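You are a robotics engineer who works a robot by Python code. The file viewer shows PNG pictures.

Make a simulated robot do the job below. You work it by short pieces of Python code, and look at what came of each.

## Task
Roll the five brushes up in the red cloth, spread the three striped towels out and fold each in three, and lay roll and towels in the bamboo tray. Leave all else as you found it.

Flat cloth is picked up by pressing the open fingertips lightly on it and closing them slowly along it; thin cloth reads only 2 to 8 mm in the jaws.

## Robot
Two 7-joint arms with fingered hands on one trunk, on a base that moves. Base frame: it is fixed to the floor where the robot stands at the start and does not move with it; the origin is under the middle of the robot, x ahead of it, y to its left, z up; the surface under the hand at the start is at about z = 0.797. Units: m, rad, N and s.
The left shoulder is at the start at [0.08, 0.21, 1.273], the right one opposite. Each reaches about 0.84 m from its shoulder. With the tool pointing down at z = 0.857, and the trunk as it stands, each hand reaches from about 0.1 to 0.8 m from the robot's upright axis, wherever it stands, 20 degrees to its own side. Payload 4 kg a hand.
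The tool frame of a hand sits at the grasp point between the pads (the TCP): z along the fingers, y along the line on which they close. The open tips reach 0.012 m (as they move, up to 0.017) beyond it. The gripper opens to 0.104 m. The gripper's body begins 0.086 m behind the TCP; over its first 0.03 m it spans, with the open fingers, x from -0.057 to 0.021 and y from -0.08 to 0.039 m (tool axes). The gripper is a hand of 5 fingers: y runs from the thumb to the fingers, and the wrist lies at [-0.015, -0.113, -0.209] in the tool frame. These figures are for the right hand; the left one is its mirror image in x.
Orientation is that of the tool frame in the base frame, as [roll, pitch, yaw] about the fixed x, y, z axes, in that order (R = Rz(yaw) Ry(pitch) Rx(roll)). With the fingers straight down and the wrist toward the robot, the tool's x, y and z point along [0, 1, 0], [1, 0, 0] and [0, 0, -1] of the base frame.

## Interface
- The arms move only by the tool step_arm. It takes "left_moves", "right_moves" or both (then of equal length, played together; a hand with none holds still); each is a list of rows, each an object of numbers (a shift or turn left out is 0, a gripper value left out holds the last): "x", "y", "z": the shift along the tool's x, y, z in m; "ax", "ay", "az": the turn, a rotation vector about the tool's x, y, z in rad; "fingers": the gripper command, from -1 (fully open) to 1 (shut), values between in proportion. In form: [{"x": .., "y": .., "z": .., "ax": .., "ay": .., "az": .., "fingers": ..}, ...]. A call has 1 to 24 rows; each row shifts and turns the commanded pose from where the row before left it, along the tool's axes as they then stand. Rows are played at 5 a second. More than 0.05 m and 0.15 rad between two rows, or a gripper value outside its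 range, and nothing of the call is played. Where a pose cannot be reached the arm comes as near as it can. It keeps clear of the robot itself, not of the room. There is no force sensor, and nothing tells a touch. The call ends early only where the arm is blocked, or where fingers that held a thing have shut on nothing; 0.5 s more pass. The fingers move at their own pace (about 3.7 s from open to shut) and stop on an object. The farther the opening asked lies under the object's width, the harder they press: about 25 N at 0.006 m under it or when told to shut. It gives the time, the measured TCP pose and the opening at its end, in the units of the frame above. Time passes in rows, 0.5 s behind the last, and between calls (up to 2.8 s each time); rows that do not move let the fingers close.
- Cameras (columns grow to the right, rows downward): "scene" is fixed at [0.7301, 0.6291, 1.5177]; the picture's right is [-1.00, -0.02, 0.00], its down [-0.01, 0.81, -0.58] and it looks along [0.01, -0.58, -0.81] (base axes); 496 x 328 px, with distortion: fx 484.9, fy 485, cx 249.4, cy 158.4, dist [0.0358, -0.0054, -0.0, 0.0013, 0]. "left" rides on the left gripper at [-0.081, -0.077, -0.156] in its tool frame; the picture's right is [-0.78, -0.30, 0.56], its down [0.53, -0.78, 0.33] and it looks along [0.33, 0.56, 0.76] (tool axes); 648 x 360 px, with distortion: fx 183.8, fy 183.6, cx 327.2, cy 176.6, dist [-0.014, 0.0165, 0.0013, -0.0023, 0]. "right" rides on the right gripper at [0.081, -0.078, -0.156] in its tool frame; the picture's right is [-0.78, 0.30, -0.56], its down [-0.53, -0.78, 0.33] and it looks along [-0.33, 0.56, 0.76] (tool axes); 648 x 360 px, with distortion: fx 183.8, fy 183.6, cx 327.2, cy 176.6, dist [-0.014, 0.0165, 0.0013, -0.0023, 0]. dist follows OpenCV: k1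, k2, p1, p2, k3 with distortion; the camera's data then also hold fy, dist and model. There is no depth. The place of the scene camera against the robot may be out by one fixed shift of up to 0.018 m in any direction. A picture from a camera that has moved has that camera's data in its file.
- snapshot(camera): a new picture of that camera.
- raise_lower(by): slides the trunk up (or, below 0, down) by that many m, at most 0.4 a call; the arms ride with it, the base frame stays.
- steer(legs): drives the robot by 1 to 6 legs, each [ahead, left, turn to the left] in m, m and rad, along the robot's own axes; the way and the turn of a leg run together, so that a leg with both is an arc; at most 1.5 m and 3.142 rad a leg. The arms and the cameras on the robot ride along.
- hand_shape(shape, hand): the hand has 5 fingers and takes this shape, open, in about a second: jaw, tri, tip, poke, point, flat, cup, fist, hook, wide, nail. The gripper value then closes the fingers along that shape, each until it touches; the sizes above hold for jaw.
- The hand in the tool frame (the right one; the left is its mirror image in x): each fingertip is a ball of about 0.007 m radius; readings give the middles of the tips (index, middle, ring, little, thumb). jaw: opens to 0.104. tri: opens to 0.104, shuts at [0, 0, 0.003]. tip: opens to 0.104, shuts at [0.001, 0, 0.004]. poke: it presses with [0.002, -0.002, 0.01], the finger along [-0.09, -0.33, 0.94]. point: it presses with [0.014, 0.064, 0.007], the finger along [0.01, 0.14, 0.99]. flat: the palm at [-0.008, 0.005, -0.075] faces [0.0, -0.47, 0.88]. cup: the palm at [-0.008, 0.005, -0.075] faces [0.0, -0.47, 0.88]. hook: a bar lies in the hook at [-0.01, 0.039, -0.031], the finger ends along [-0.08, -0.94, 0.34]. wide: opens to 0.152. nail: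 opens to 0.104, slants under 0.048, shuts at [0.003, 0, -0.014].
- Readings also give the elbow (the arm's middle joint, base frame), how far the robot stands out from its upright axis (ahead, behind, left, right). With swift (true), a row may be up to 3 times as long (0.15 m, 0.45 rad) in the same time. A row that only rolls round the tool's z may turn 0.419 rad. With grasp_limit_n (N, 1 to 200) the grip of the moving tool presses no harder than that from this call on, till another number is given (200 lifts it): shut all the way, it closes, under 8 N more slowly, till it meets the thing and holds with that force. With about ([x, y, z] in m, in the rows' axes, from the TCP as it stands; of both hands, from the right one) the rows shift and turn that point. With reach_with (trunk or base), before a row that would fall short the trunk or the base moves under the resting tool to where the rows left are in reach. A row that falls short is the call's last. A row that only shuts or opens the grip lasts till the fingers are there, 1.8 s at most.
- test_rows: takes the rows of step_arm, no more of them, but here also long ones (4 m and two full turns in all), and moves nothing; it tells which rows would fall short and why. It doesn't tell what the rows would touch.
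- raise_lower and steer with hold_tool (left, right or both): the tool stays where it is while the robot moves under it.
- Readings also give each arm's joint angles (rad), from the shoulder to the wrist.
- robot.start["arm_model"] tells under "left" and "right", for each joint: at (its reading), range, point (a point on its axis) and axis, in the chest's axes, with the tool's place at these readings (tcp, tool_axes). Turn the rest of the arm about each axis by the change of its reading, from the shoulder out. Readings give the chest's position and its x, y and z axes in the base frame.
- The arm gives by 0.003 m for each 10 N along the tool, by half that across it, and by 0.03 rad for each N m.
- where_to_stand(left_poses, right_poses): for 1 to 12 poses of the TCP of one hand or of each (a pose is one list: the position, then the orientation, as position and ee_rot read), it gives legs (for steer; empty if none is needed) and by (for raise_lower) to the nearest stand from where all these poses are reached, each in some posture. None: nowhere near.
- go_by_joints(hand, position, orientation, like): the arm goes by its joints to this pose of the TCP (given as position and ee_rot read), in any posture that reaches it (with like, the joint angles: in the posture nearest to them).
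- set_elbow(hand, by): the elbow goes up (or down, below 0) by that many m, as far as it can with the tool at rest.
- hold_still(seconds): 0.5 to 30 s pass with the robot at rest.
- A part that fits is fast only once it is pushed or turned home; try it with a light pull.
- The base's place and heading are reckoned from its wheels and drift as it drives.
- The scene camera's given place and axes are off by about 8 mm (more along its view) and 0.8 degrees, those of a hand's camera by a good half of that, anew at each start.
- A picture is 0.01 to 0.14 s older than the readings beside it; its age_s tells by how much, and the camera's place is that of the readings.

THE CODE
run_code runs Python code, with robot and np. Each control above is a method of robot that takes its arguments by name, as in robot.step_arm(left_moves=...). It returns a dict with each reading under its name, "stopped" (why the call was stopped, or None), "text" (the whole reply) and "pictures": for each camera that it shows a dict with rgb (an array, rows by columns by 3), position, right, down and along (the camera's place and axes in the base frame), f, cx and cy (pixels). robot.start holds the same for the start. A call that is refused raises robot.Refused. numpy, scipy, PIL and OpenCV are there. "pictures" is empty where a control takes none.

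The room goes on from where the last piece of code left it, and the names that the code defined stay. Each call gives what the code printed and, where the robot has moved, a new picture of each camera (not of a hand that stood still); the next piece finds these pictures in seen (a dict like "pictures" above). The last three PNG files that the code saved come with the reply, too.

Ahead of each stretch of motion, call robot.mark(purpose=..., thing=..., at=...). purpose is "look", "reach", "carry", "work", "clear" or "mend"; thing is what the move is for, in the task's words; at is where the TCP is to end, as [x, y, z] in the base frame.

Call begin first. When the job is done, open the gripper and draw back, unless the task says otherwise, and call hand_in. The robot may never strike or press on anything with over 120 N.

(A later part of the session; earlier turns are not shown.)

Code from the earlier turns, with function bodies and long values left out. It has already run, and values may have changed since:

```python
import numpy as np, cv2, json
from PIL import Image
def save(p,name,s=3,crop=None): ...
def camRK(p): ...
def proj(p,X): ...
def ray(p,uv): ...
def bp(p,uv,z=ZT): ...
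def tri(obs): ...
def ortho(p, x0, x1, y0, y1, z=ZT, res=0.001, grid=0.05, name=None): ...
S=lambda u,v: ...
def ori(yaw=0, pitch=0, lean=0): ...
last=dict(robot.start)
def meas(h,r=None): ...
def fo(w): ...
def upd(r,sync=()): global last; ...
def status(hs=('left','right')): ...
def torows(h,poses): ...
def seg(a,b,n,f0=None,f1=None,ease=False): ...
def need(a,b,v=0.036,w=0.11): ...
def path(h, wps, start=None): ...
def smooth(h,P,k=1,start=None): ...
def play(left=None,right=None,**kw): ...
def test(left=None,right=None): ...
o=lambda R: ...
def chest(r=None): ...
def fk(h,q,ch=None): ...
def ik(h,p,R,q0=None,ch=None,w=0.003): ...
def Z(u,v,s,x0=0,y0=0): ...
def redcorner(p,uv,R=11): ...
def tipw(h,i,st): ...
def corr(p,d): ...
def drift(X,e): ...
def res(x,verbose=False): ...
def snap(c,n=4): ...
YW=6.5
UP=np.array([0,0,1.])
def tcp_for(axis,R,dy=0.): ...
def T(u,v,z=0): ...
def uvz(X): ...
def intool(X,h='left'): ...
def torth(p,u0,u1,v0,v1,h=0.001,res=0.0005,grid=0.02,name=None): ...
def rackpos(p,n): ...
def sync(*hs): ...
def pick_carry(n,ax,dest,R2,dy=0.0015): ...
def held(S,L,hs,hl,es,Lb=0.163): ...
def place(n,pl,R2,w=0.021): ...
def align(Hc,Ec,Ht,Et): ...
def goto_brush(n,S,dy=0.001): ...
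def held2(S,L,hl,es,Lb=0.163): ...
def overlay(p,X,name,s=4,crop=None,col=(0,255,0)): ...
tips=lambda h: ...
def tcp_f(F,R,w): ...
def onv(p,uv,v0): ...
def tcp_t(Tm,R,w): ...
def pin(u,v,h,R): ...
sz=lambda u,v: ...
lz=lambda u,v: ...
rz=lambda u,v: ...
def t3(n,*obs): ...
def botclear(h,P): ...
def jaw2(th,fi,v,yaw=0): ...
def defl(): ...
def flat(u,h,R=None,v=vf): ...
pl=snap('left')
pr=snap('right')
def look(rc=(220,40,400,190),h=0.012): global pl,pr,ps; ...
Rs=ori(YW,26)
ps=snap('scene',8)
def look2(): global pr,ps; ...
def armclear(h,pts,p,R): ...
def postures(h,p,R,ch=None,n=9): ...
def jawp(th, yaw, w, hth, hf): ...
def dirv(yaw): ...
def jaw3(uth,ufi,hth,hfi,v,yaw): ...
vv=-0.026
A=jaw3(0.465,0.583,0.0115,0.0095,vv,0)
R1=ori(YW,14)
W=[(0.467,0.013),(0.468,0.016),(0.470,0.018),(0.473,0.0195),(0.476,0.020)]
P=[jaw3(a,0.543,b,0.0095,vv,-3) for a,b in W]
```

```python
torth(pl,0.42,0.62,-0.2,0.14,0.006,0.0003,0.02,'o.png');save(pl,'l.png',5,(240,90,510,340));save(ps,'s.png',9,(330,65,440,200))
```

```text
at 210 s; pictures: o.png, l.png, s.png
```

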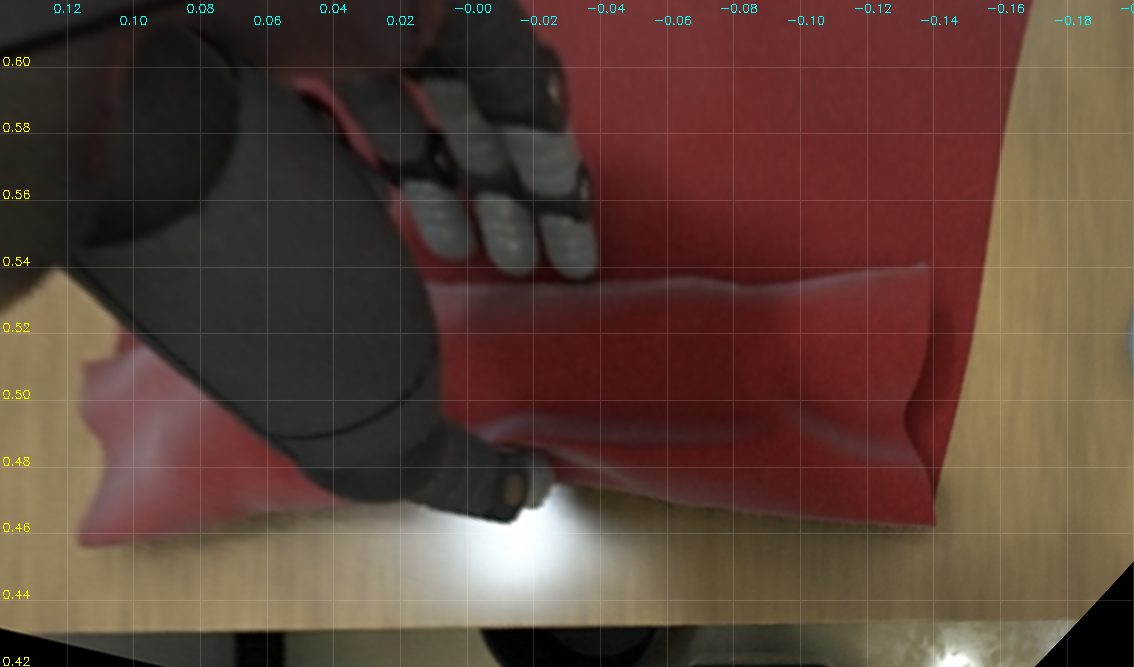

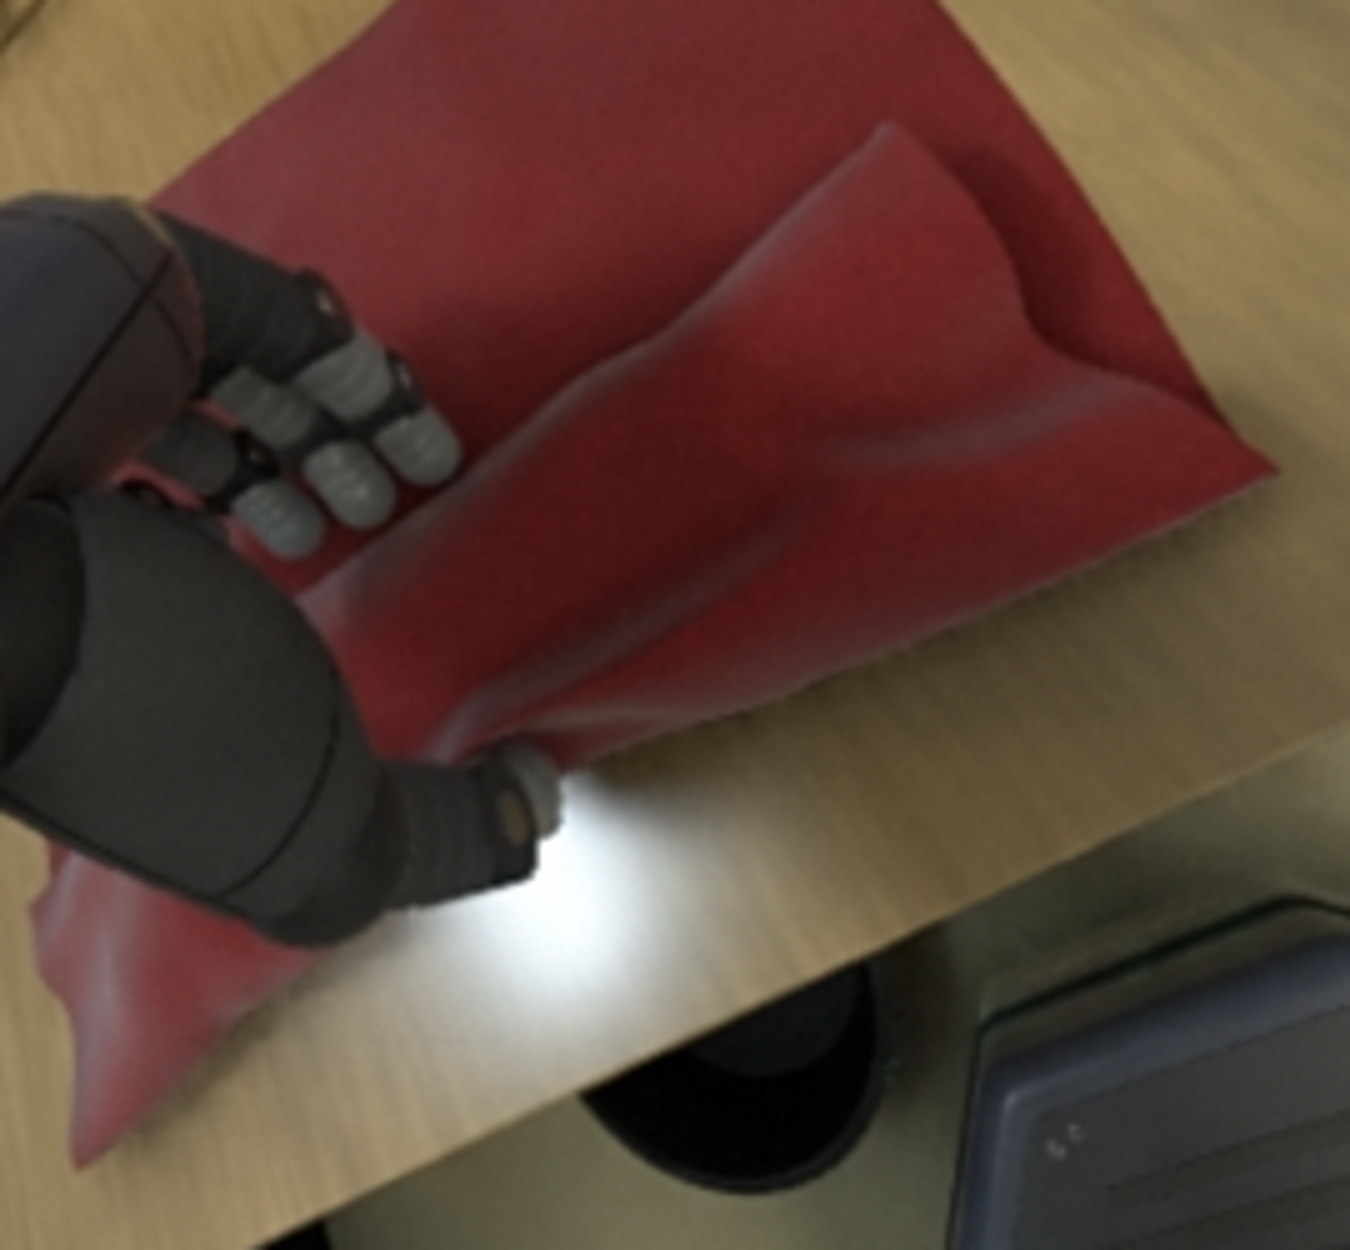

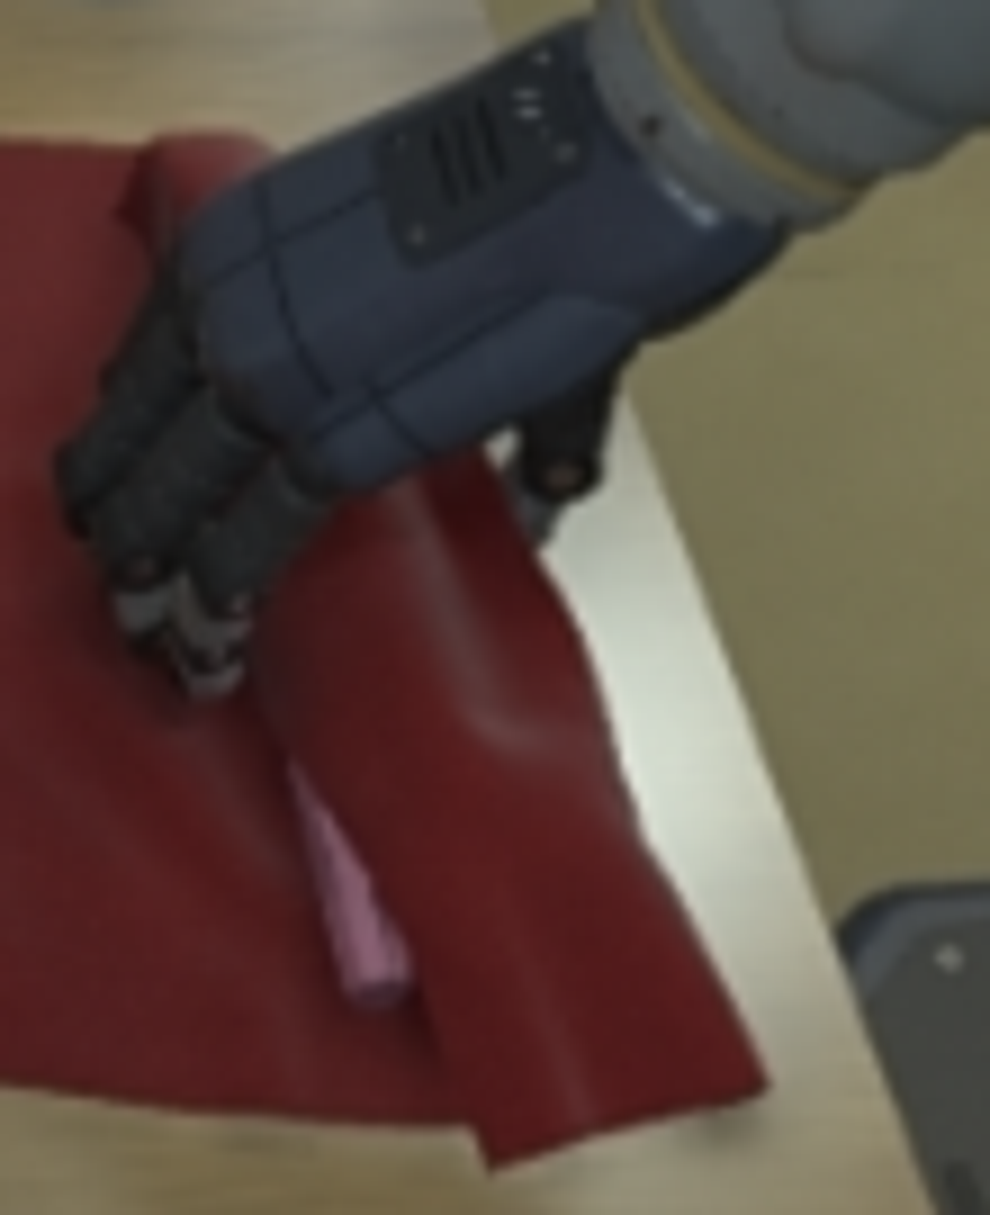

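```python
W=[(0.470,0.018),(0.466,0.0125),(0.466,0.0100),(0.472,0.0100),(0.478,0.0105),(0.483,0.0125),(0.487,0.015),(0.490,0.017)]
P=[jaw3(a,0.543-0.004*i/7,b,0.0095,vv,-3-3*i/7) for i,(a,b) in enumerate(W)]
robot.mark(purpose='work',thing='red cloth with the five brushes',at=[float(x) for x in P[-1][0]])
play(left=P)
print([uvz(x) for x in tips('left')],last['left_opening'])
def look3():
    global ps,pl,pr
    ps=snap('scene',6); pl=snap('left'); pr=snap('right')
    a=torth(ps,0.42,0.70,-0.2,0.16,0.012,0.0004,0.02);b=torth(pl,0.42,0.62,-0.2,0.16,0.012,0.0004,0.02)
    Image.fromarray(np.vstack([a,b])).save('o.png');save(ps,'s.png',8,(330,65,440,200));save(pr,'r.png',8,(250,50,370,170))
look3()
```

```text
[array([ 0.5428, -0.0344,  0.0148]), array([ 0.5454, -0.0177,  0.0157]), array([ 0.5433, -0.0013,  0.0193]), array([0.5489, 0.013 , 0.0302]), array([ 0.4934, -0.0231,  0.0232])] 0.0411
at 214 s; pictures: scene, left, o.png, s.png, r.png
```

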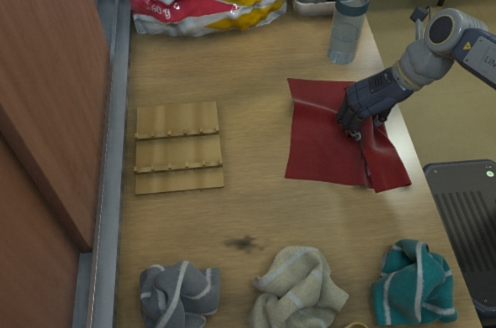

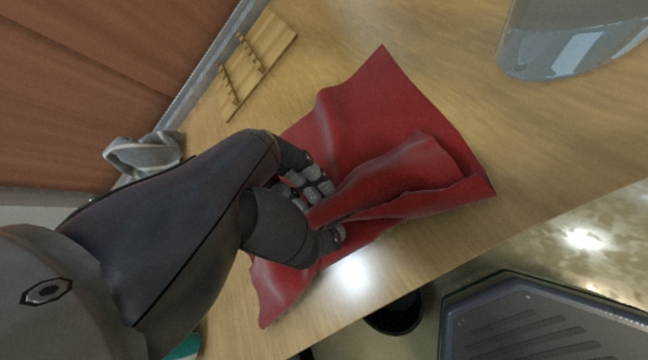

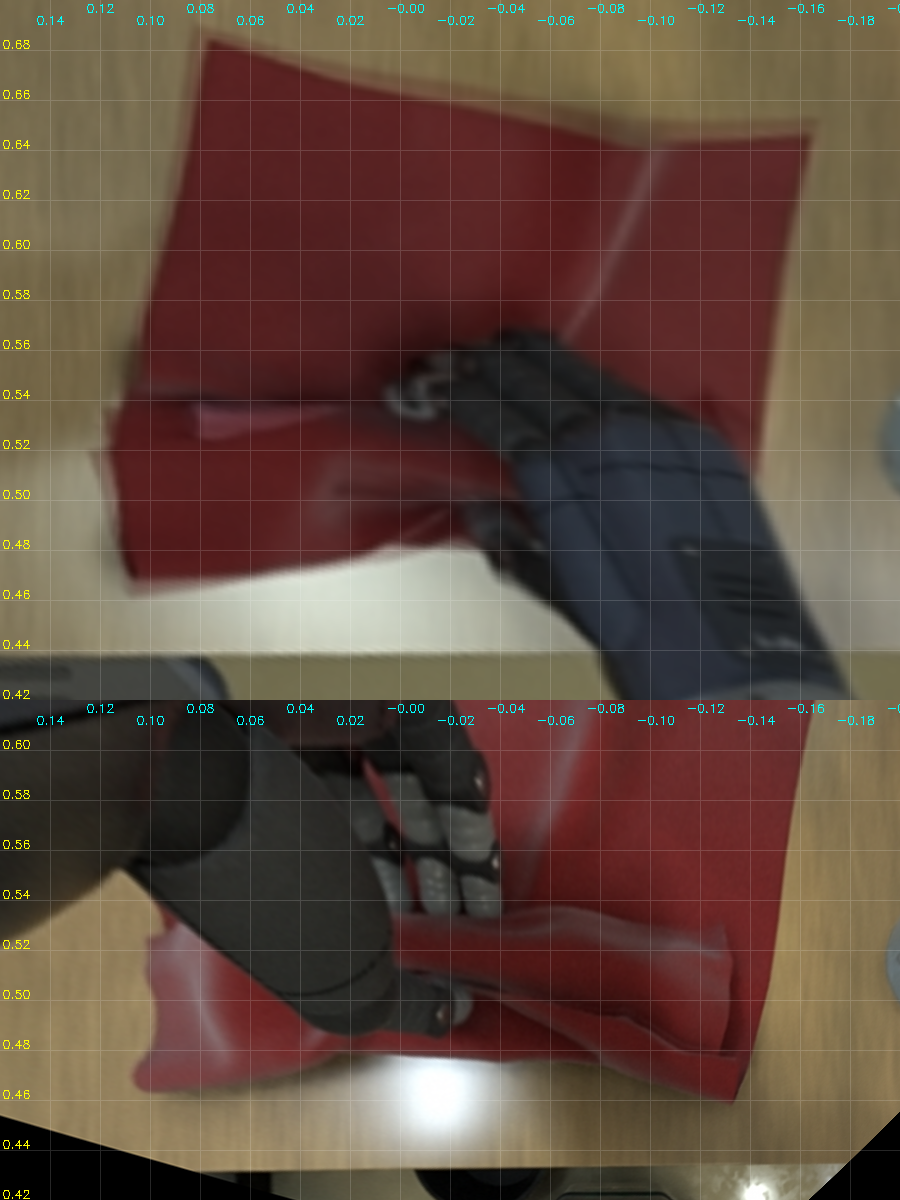

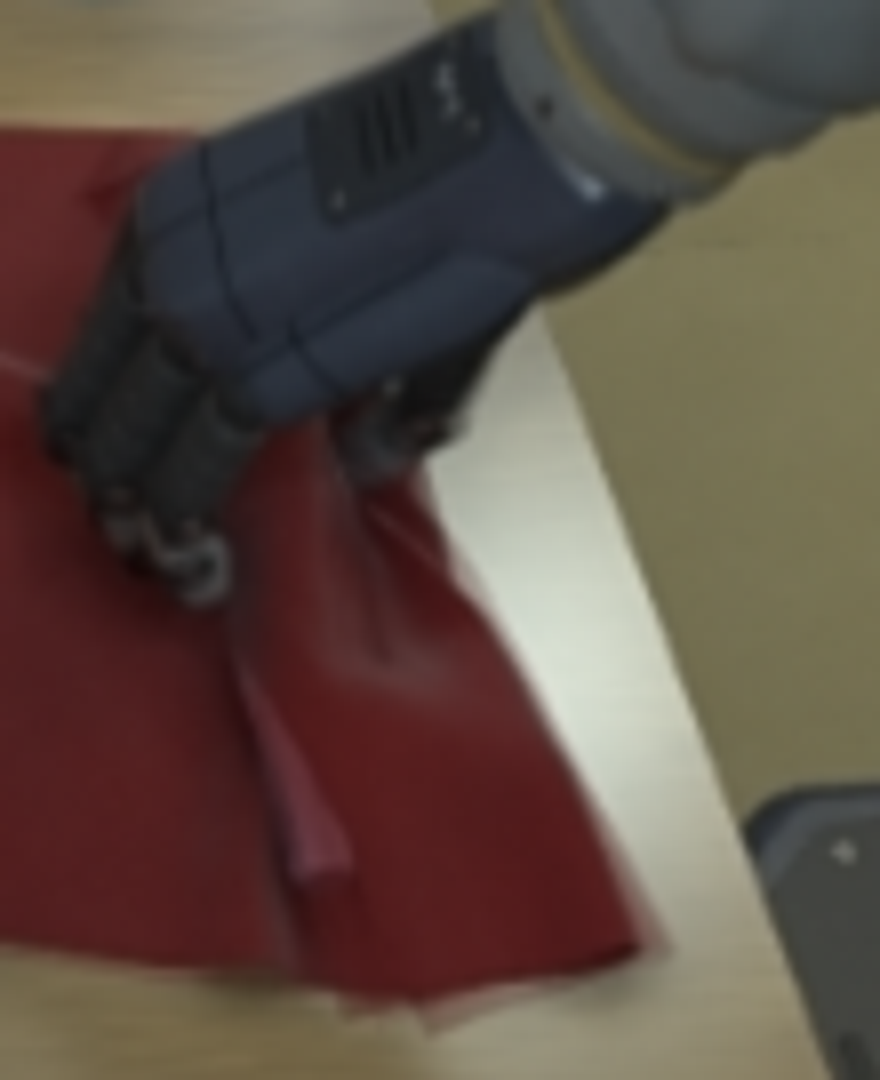

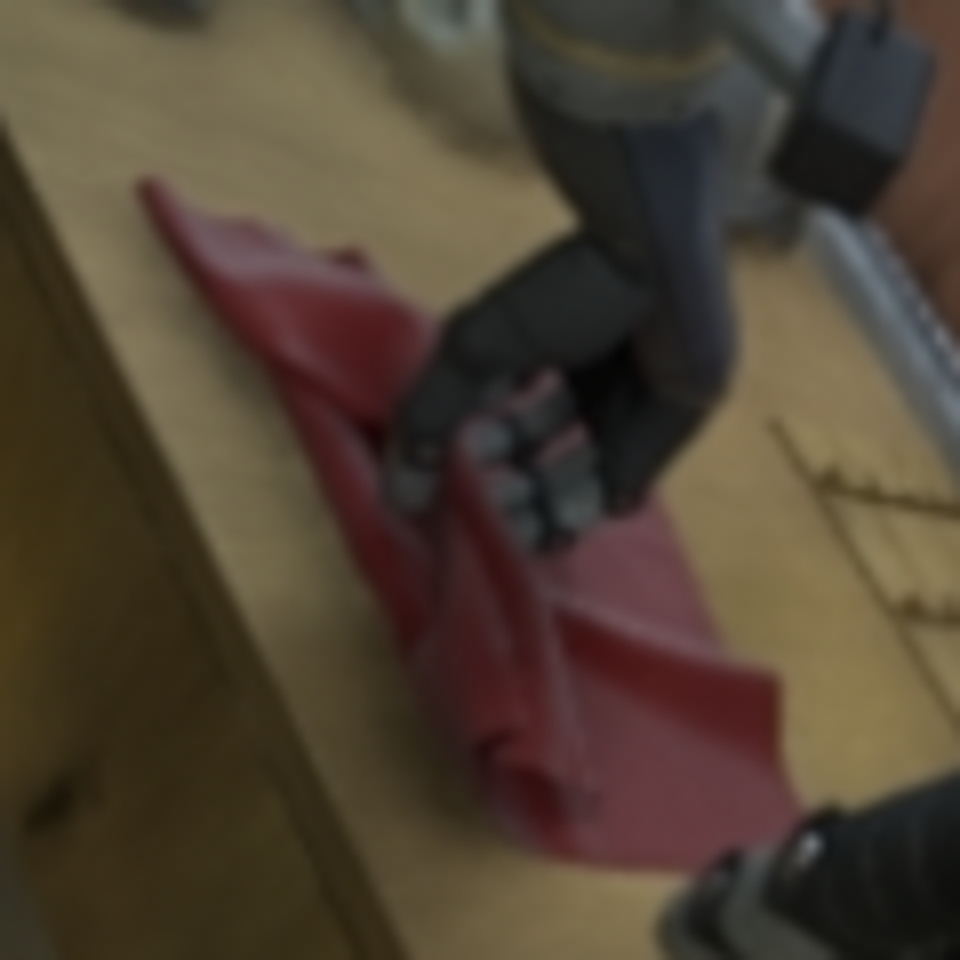

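```python
r=robot.snapshot(camera='left');print({k:v for k,v in r.items() if k not in('pictures',)})
status(['left']);look3();save(pl,'r.png',5,(240,90,510,340))
```

```text
{'stopped': None, 'text': 'taken', 'taken': ''}
left p [0.5164 0.0326 0.8192] err mm [1.6 0.2 5.5] rot [ 0.   0.1 -0.1] open 0.0411 elbow [0.34, 0.325, 1.112] q [0.38, 1.353, -1.84, 1.63, 0.808, -1.176, 1.372]
t 212.0 stopped None chest [0.0378, -0.0505, 1.1714]
at 218 s; pictures: o.png, s.png, r.png
```

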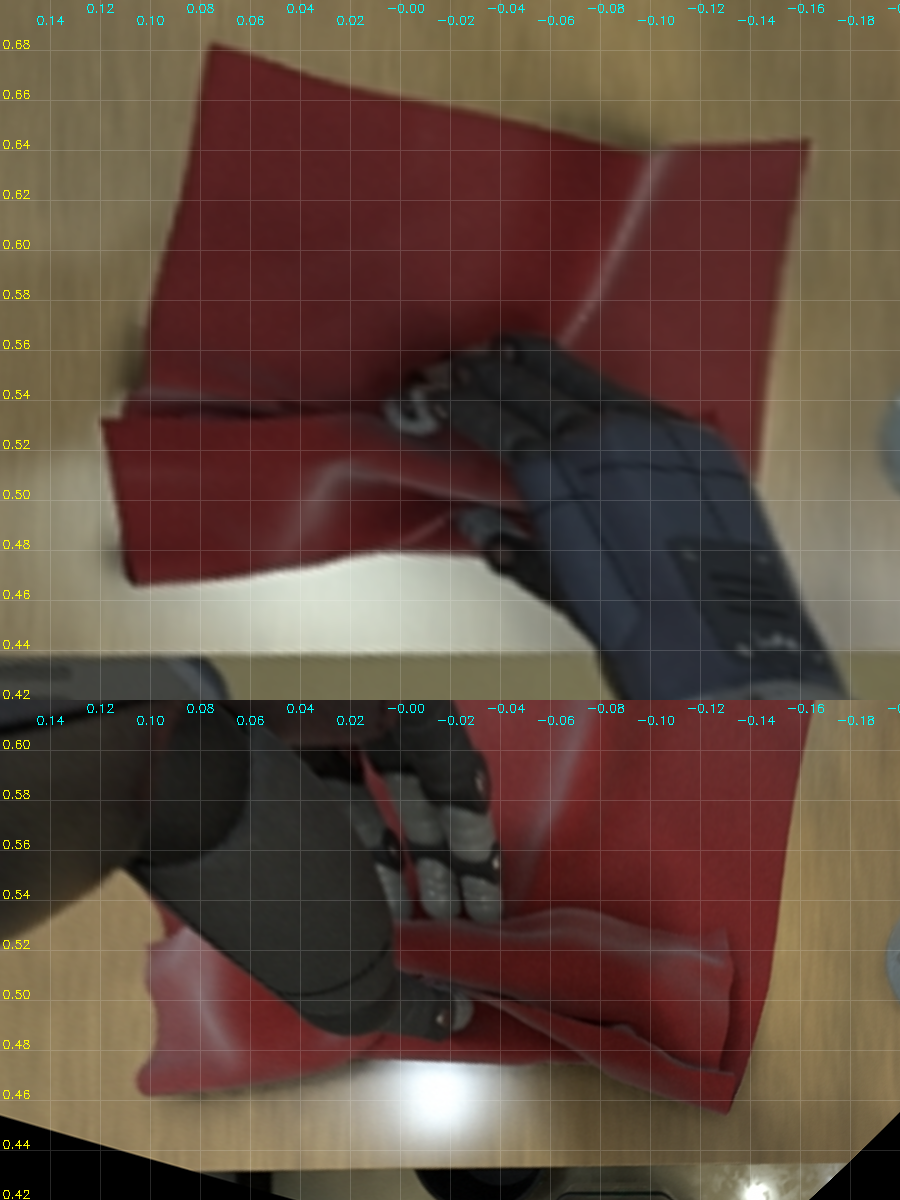

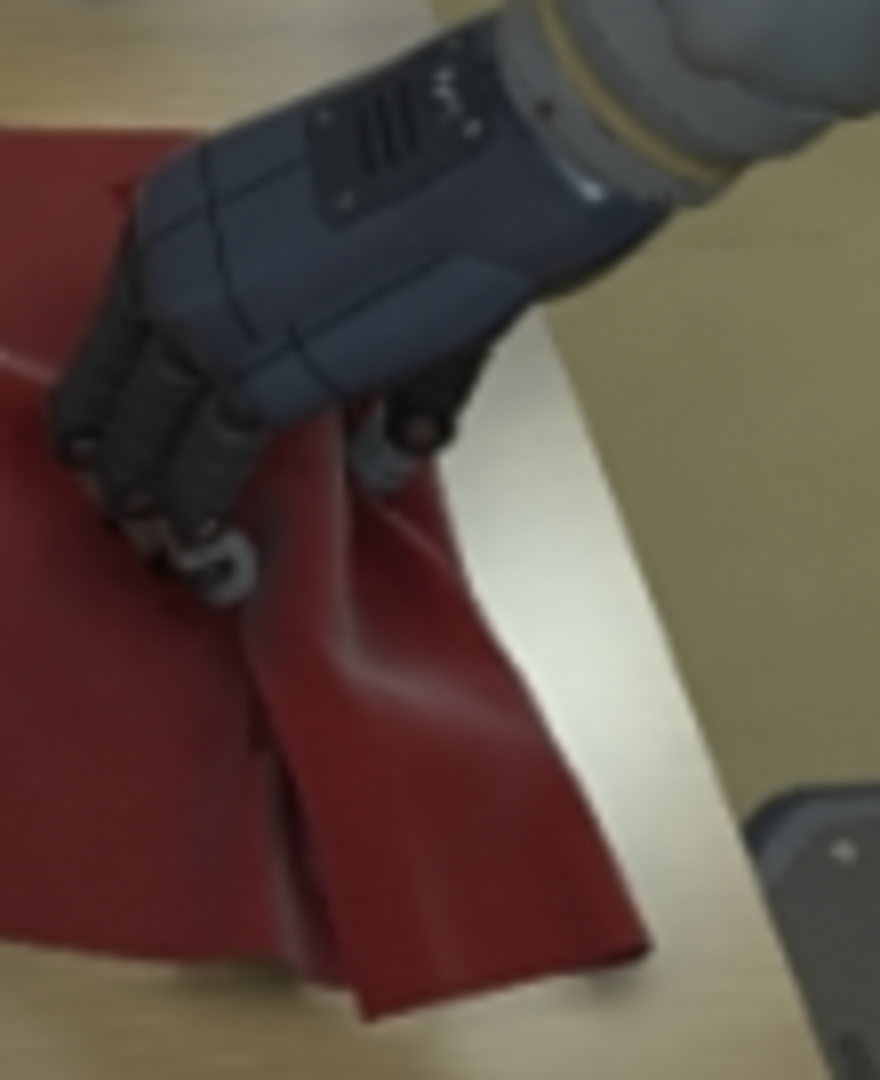

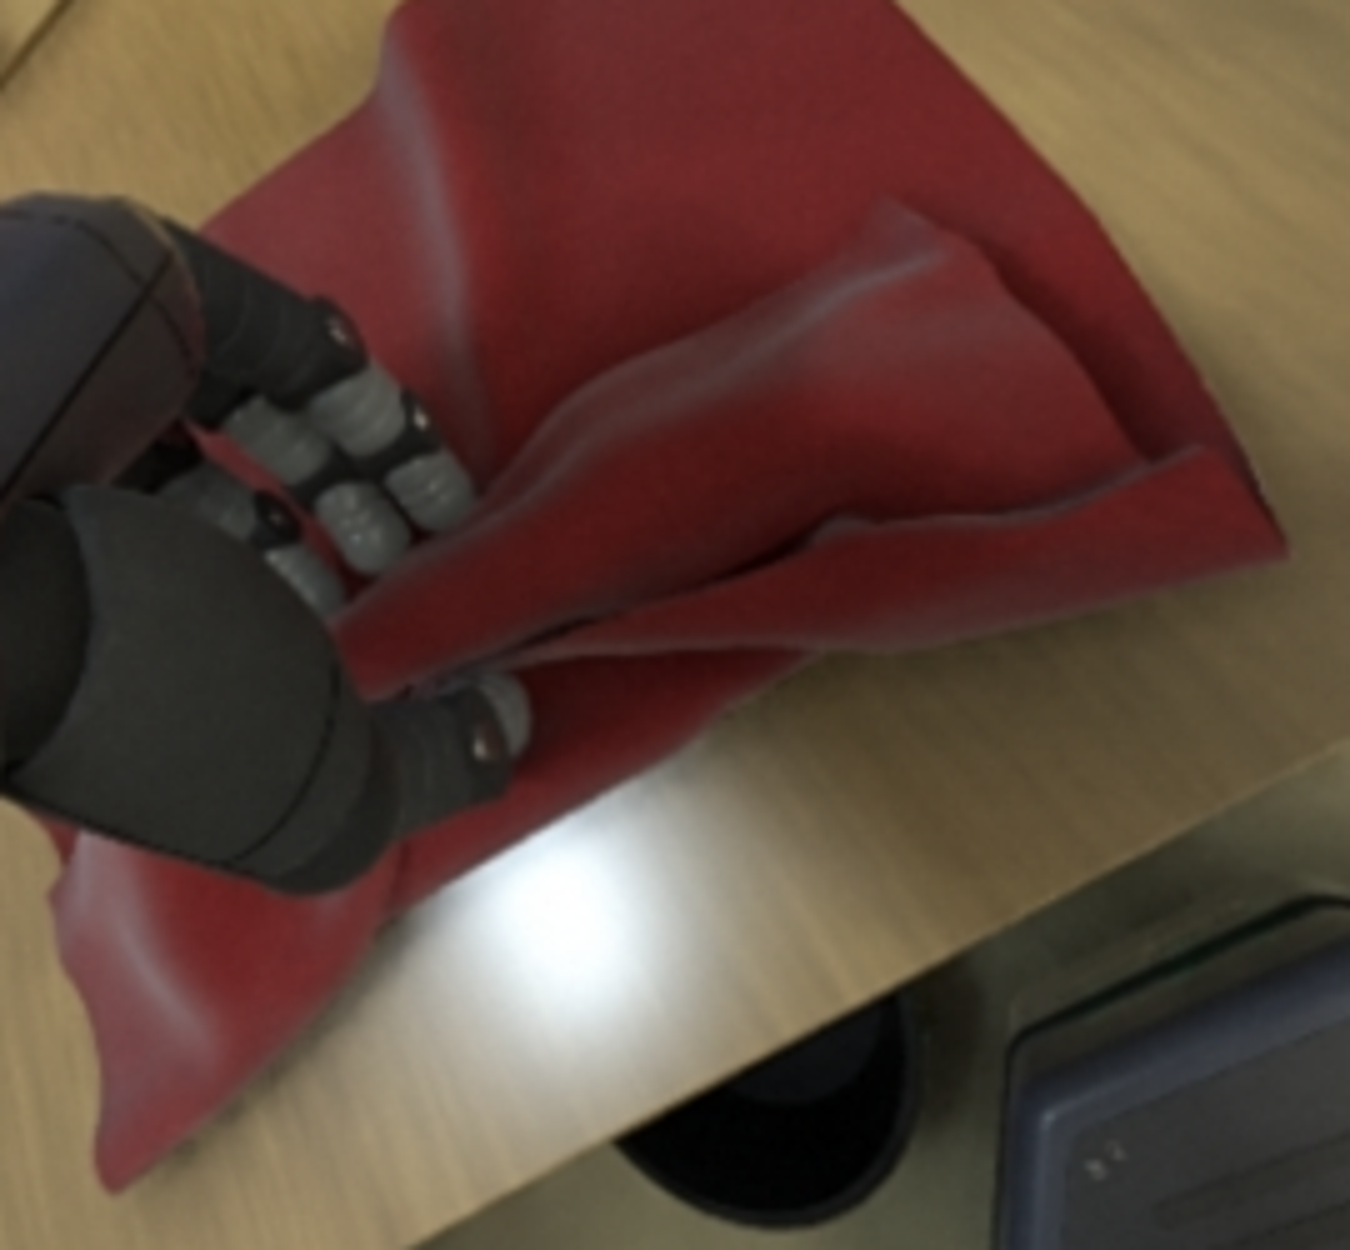

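```python
W=[(0.488,0.028,0.540,0.0135),(0.482,0.031,0.541,0.0115),(0.474,0.030,0.541,0.0105),(0.466,0.025,0.541,0.0100),(0.460,0.019,0.541,0.0100)]
P=[jaw3(a,c,b,d,vv,-6) for a,b,c,d in W]
robot.mark(purpose='mend',thing='red cloth with the five brushes',at=[float(x) for x in P[-1][0]])
play(left=P)
print([uvz(x) for x in tips('left')],last['left_opening']);status(['left'])
look3();save(pl,'r.png',5,(240,90,510,340))
```

```text
[array([ 0.5409, -0.0357,  0.0114]), array([ 0.5421, -0.0183,  0.0118]), array([ 0.5456, -0.0017,  0.0158]), array([0.5479, 0.0121, 0.0274]), array([ 0.4602, -0.0216,  0.0196])] 0.0657
left p [0.5017 0.0315 0.8161] err mm [0.9 0.7 1.2] rot [-0.3  0.4 -0.1] open 0.0657 elbow [0.339, 0.328, 1.11] q [0.393, 1.349, -1.881, 1.709, 0.723, -1.196, 1.466]
t 219.8 stopped None chest [0.0386, -0.0504, 1.1705]
at 220 s; pictures: scene, left, o.png, s.png, r.png
```

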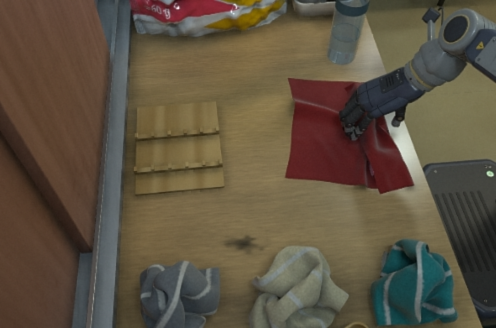

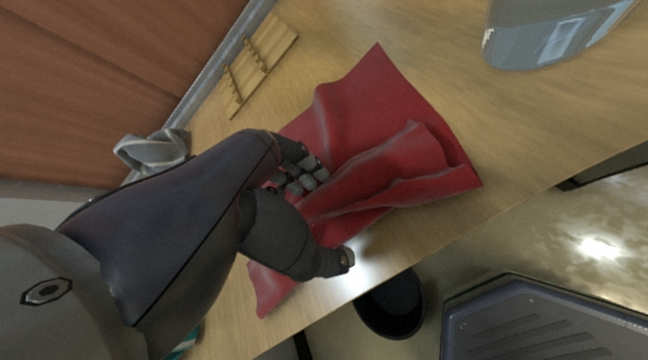

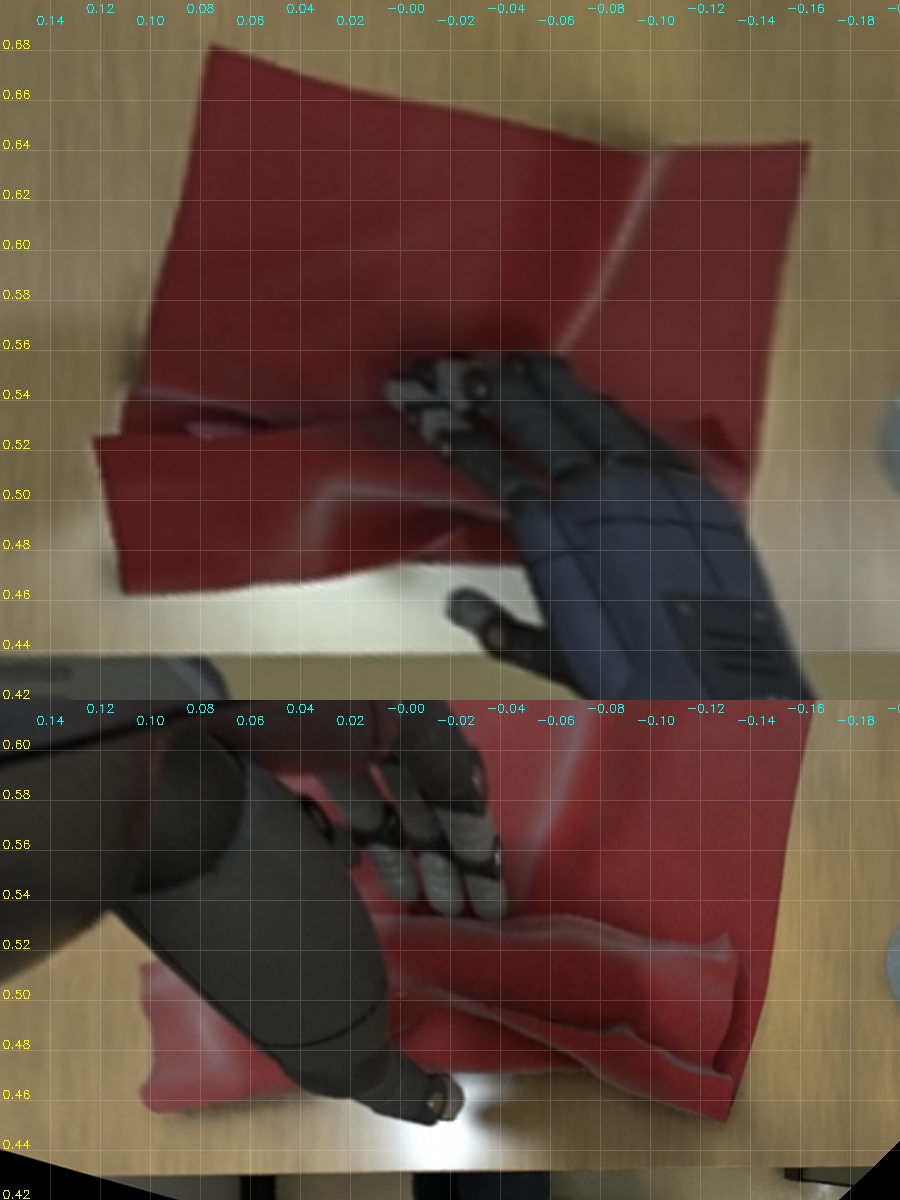

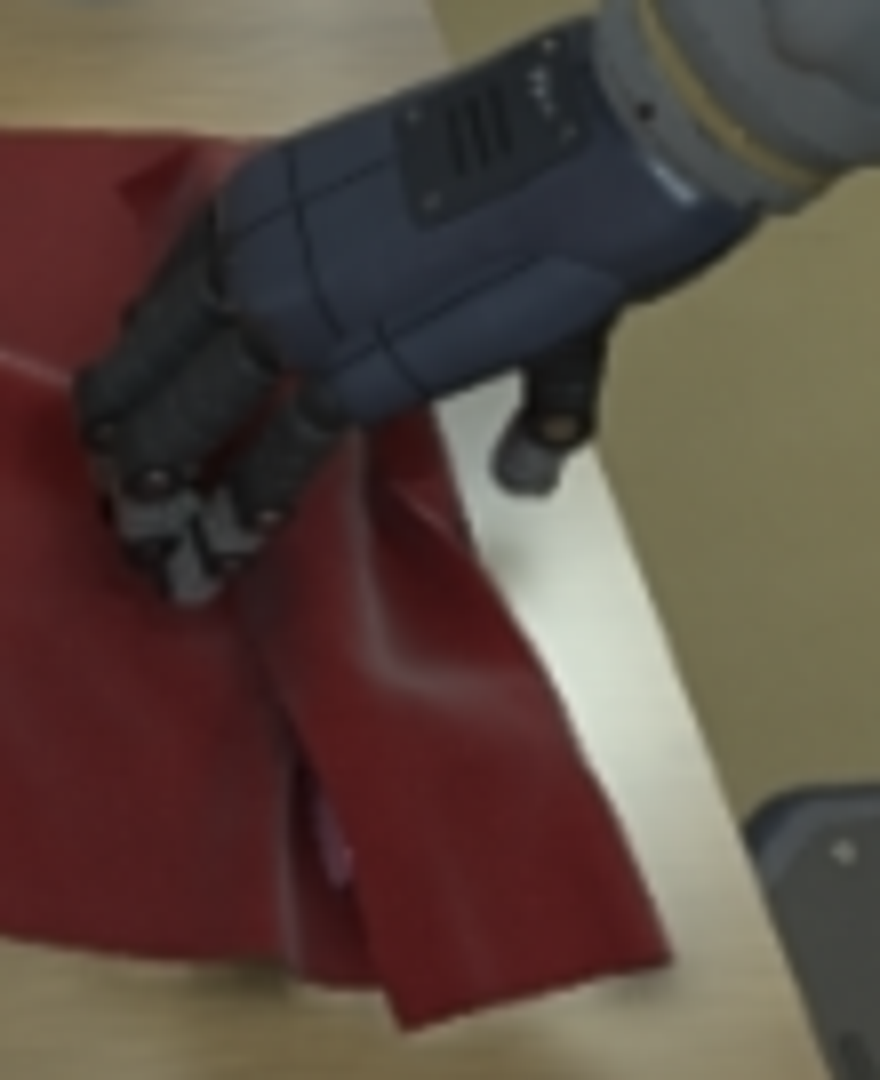

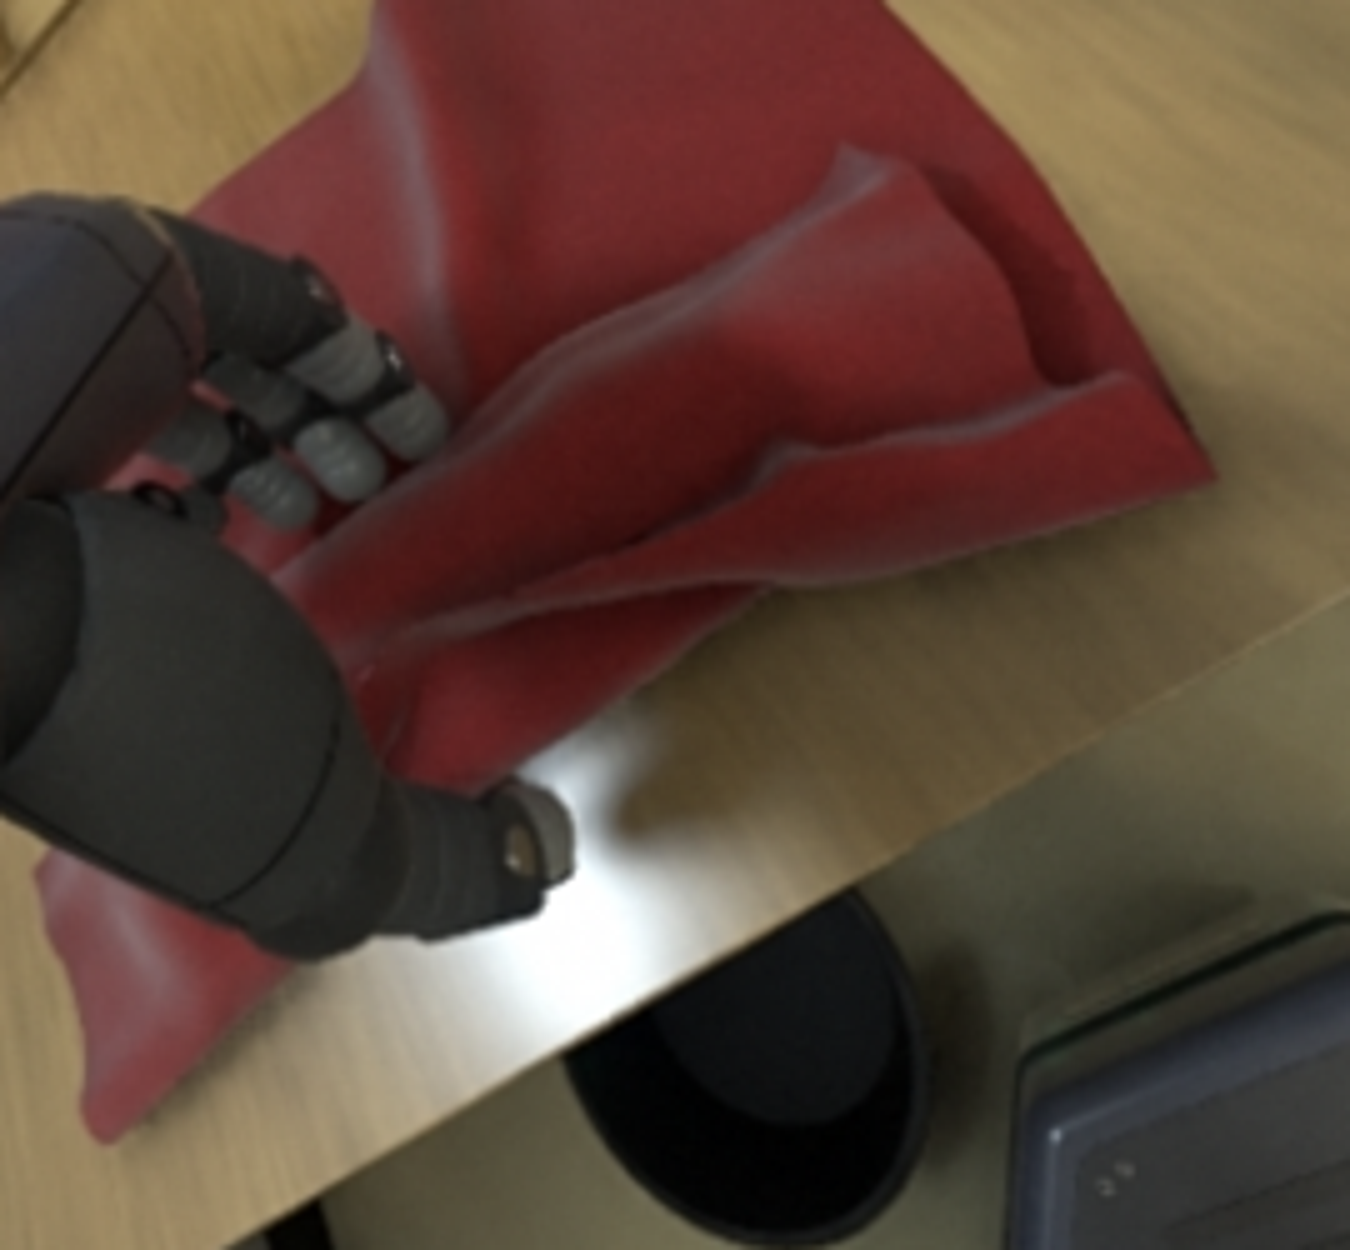

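```python
P=[jaw3(0.460-0.022*min(1,1.3*t),0.541-0.022*t,0.019-0.004*t,0.0100,vv,-6-3*t) for t in np.linspace(0,1,7)[1:]]
robot.mark(purpose='work',thing='red cloth with the five brushes',at=[float(x) for x in P[-1][0]])
play(left=P)
print([uvz(x) for x in tips('left')],last['left_opening']);status(['left'])
look3();save(pl,'r.png',5,(240,90,510,340))
```

```text
[array([ 0.5186, -0.0383,  0.0107]), array([ 0.5207, -0.021 ,  0.0111]), array([ 0.5249, -0.0046,  0.0151]), array([0.5274, 0.0093, 0.0267]), array([ 0.4397, -0.0197,  0.0152])] 0.0657
left p [0.4799 0.0286 0.8135] err mm [0.9 0.3 0.5] rot [-0.3  0.2 -0. ] open 0.0657 elbow [0.333, 0.335, 1.107] q [0.424, 1.328, -1.939, 1.808, 0.602, -1.196, 1.529]
t 221.5 stopped None chest [0.0385, -0.0503, 1.1718]
at 222 s; pictures: scene, left, o.png, s.png, r.png
```

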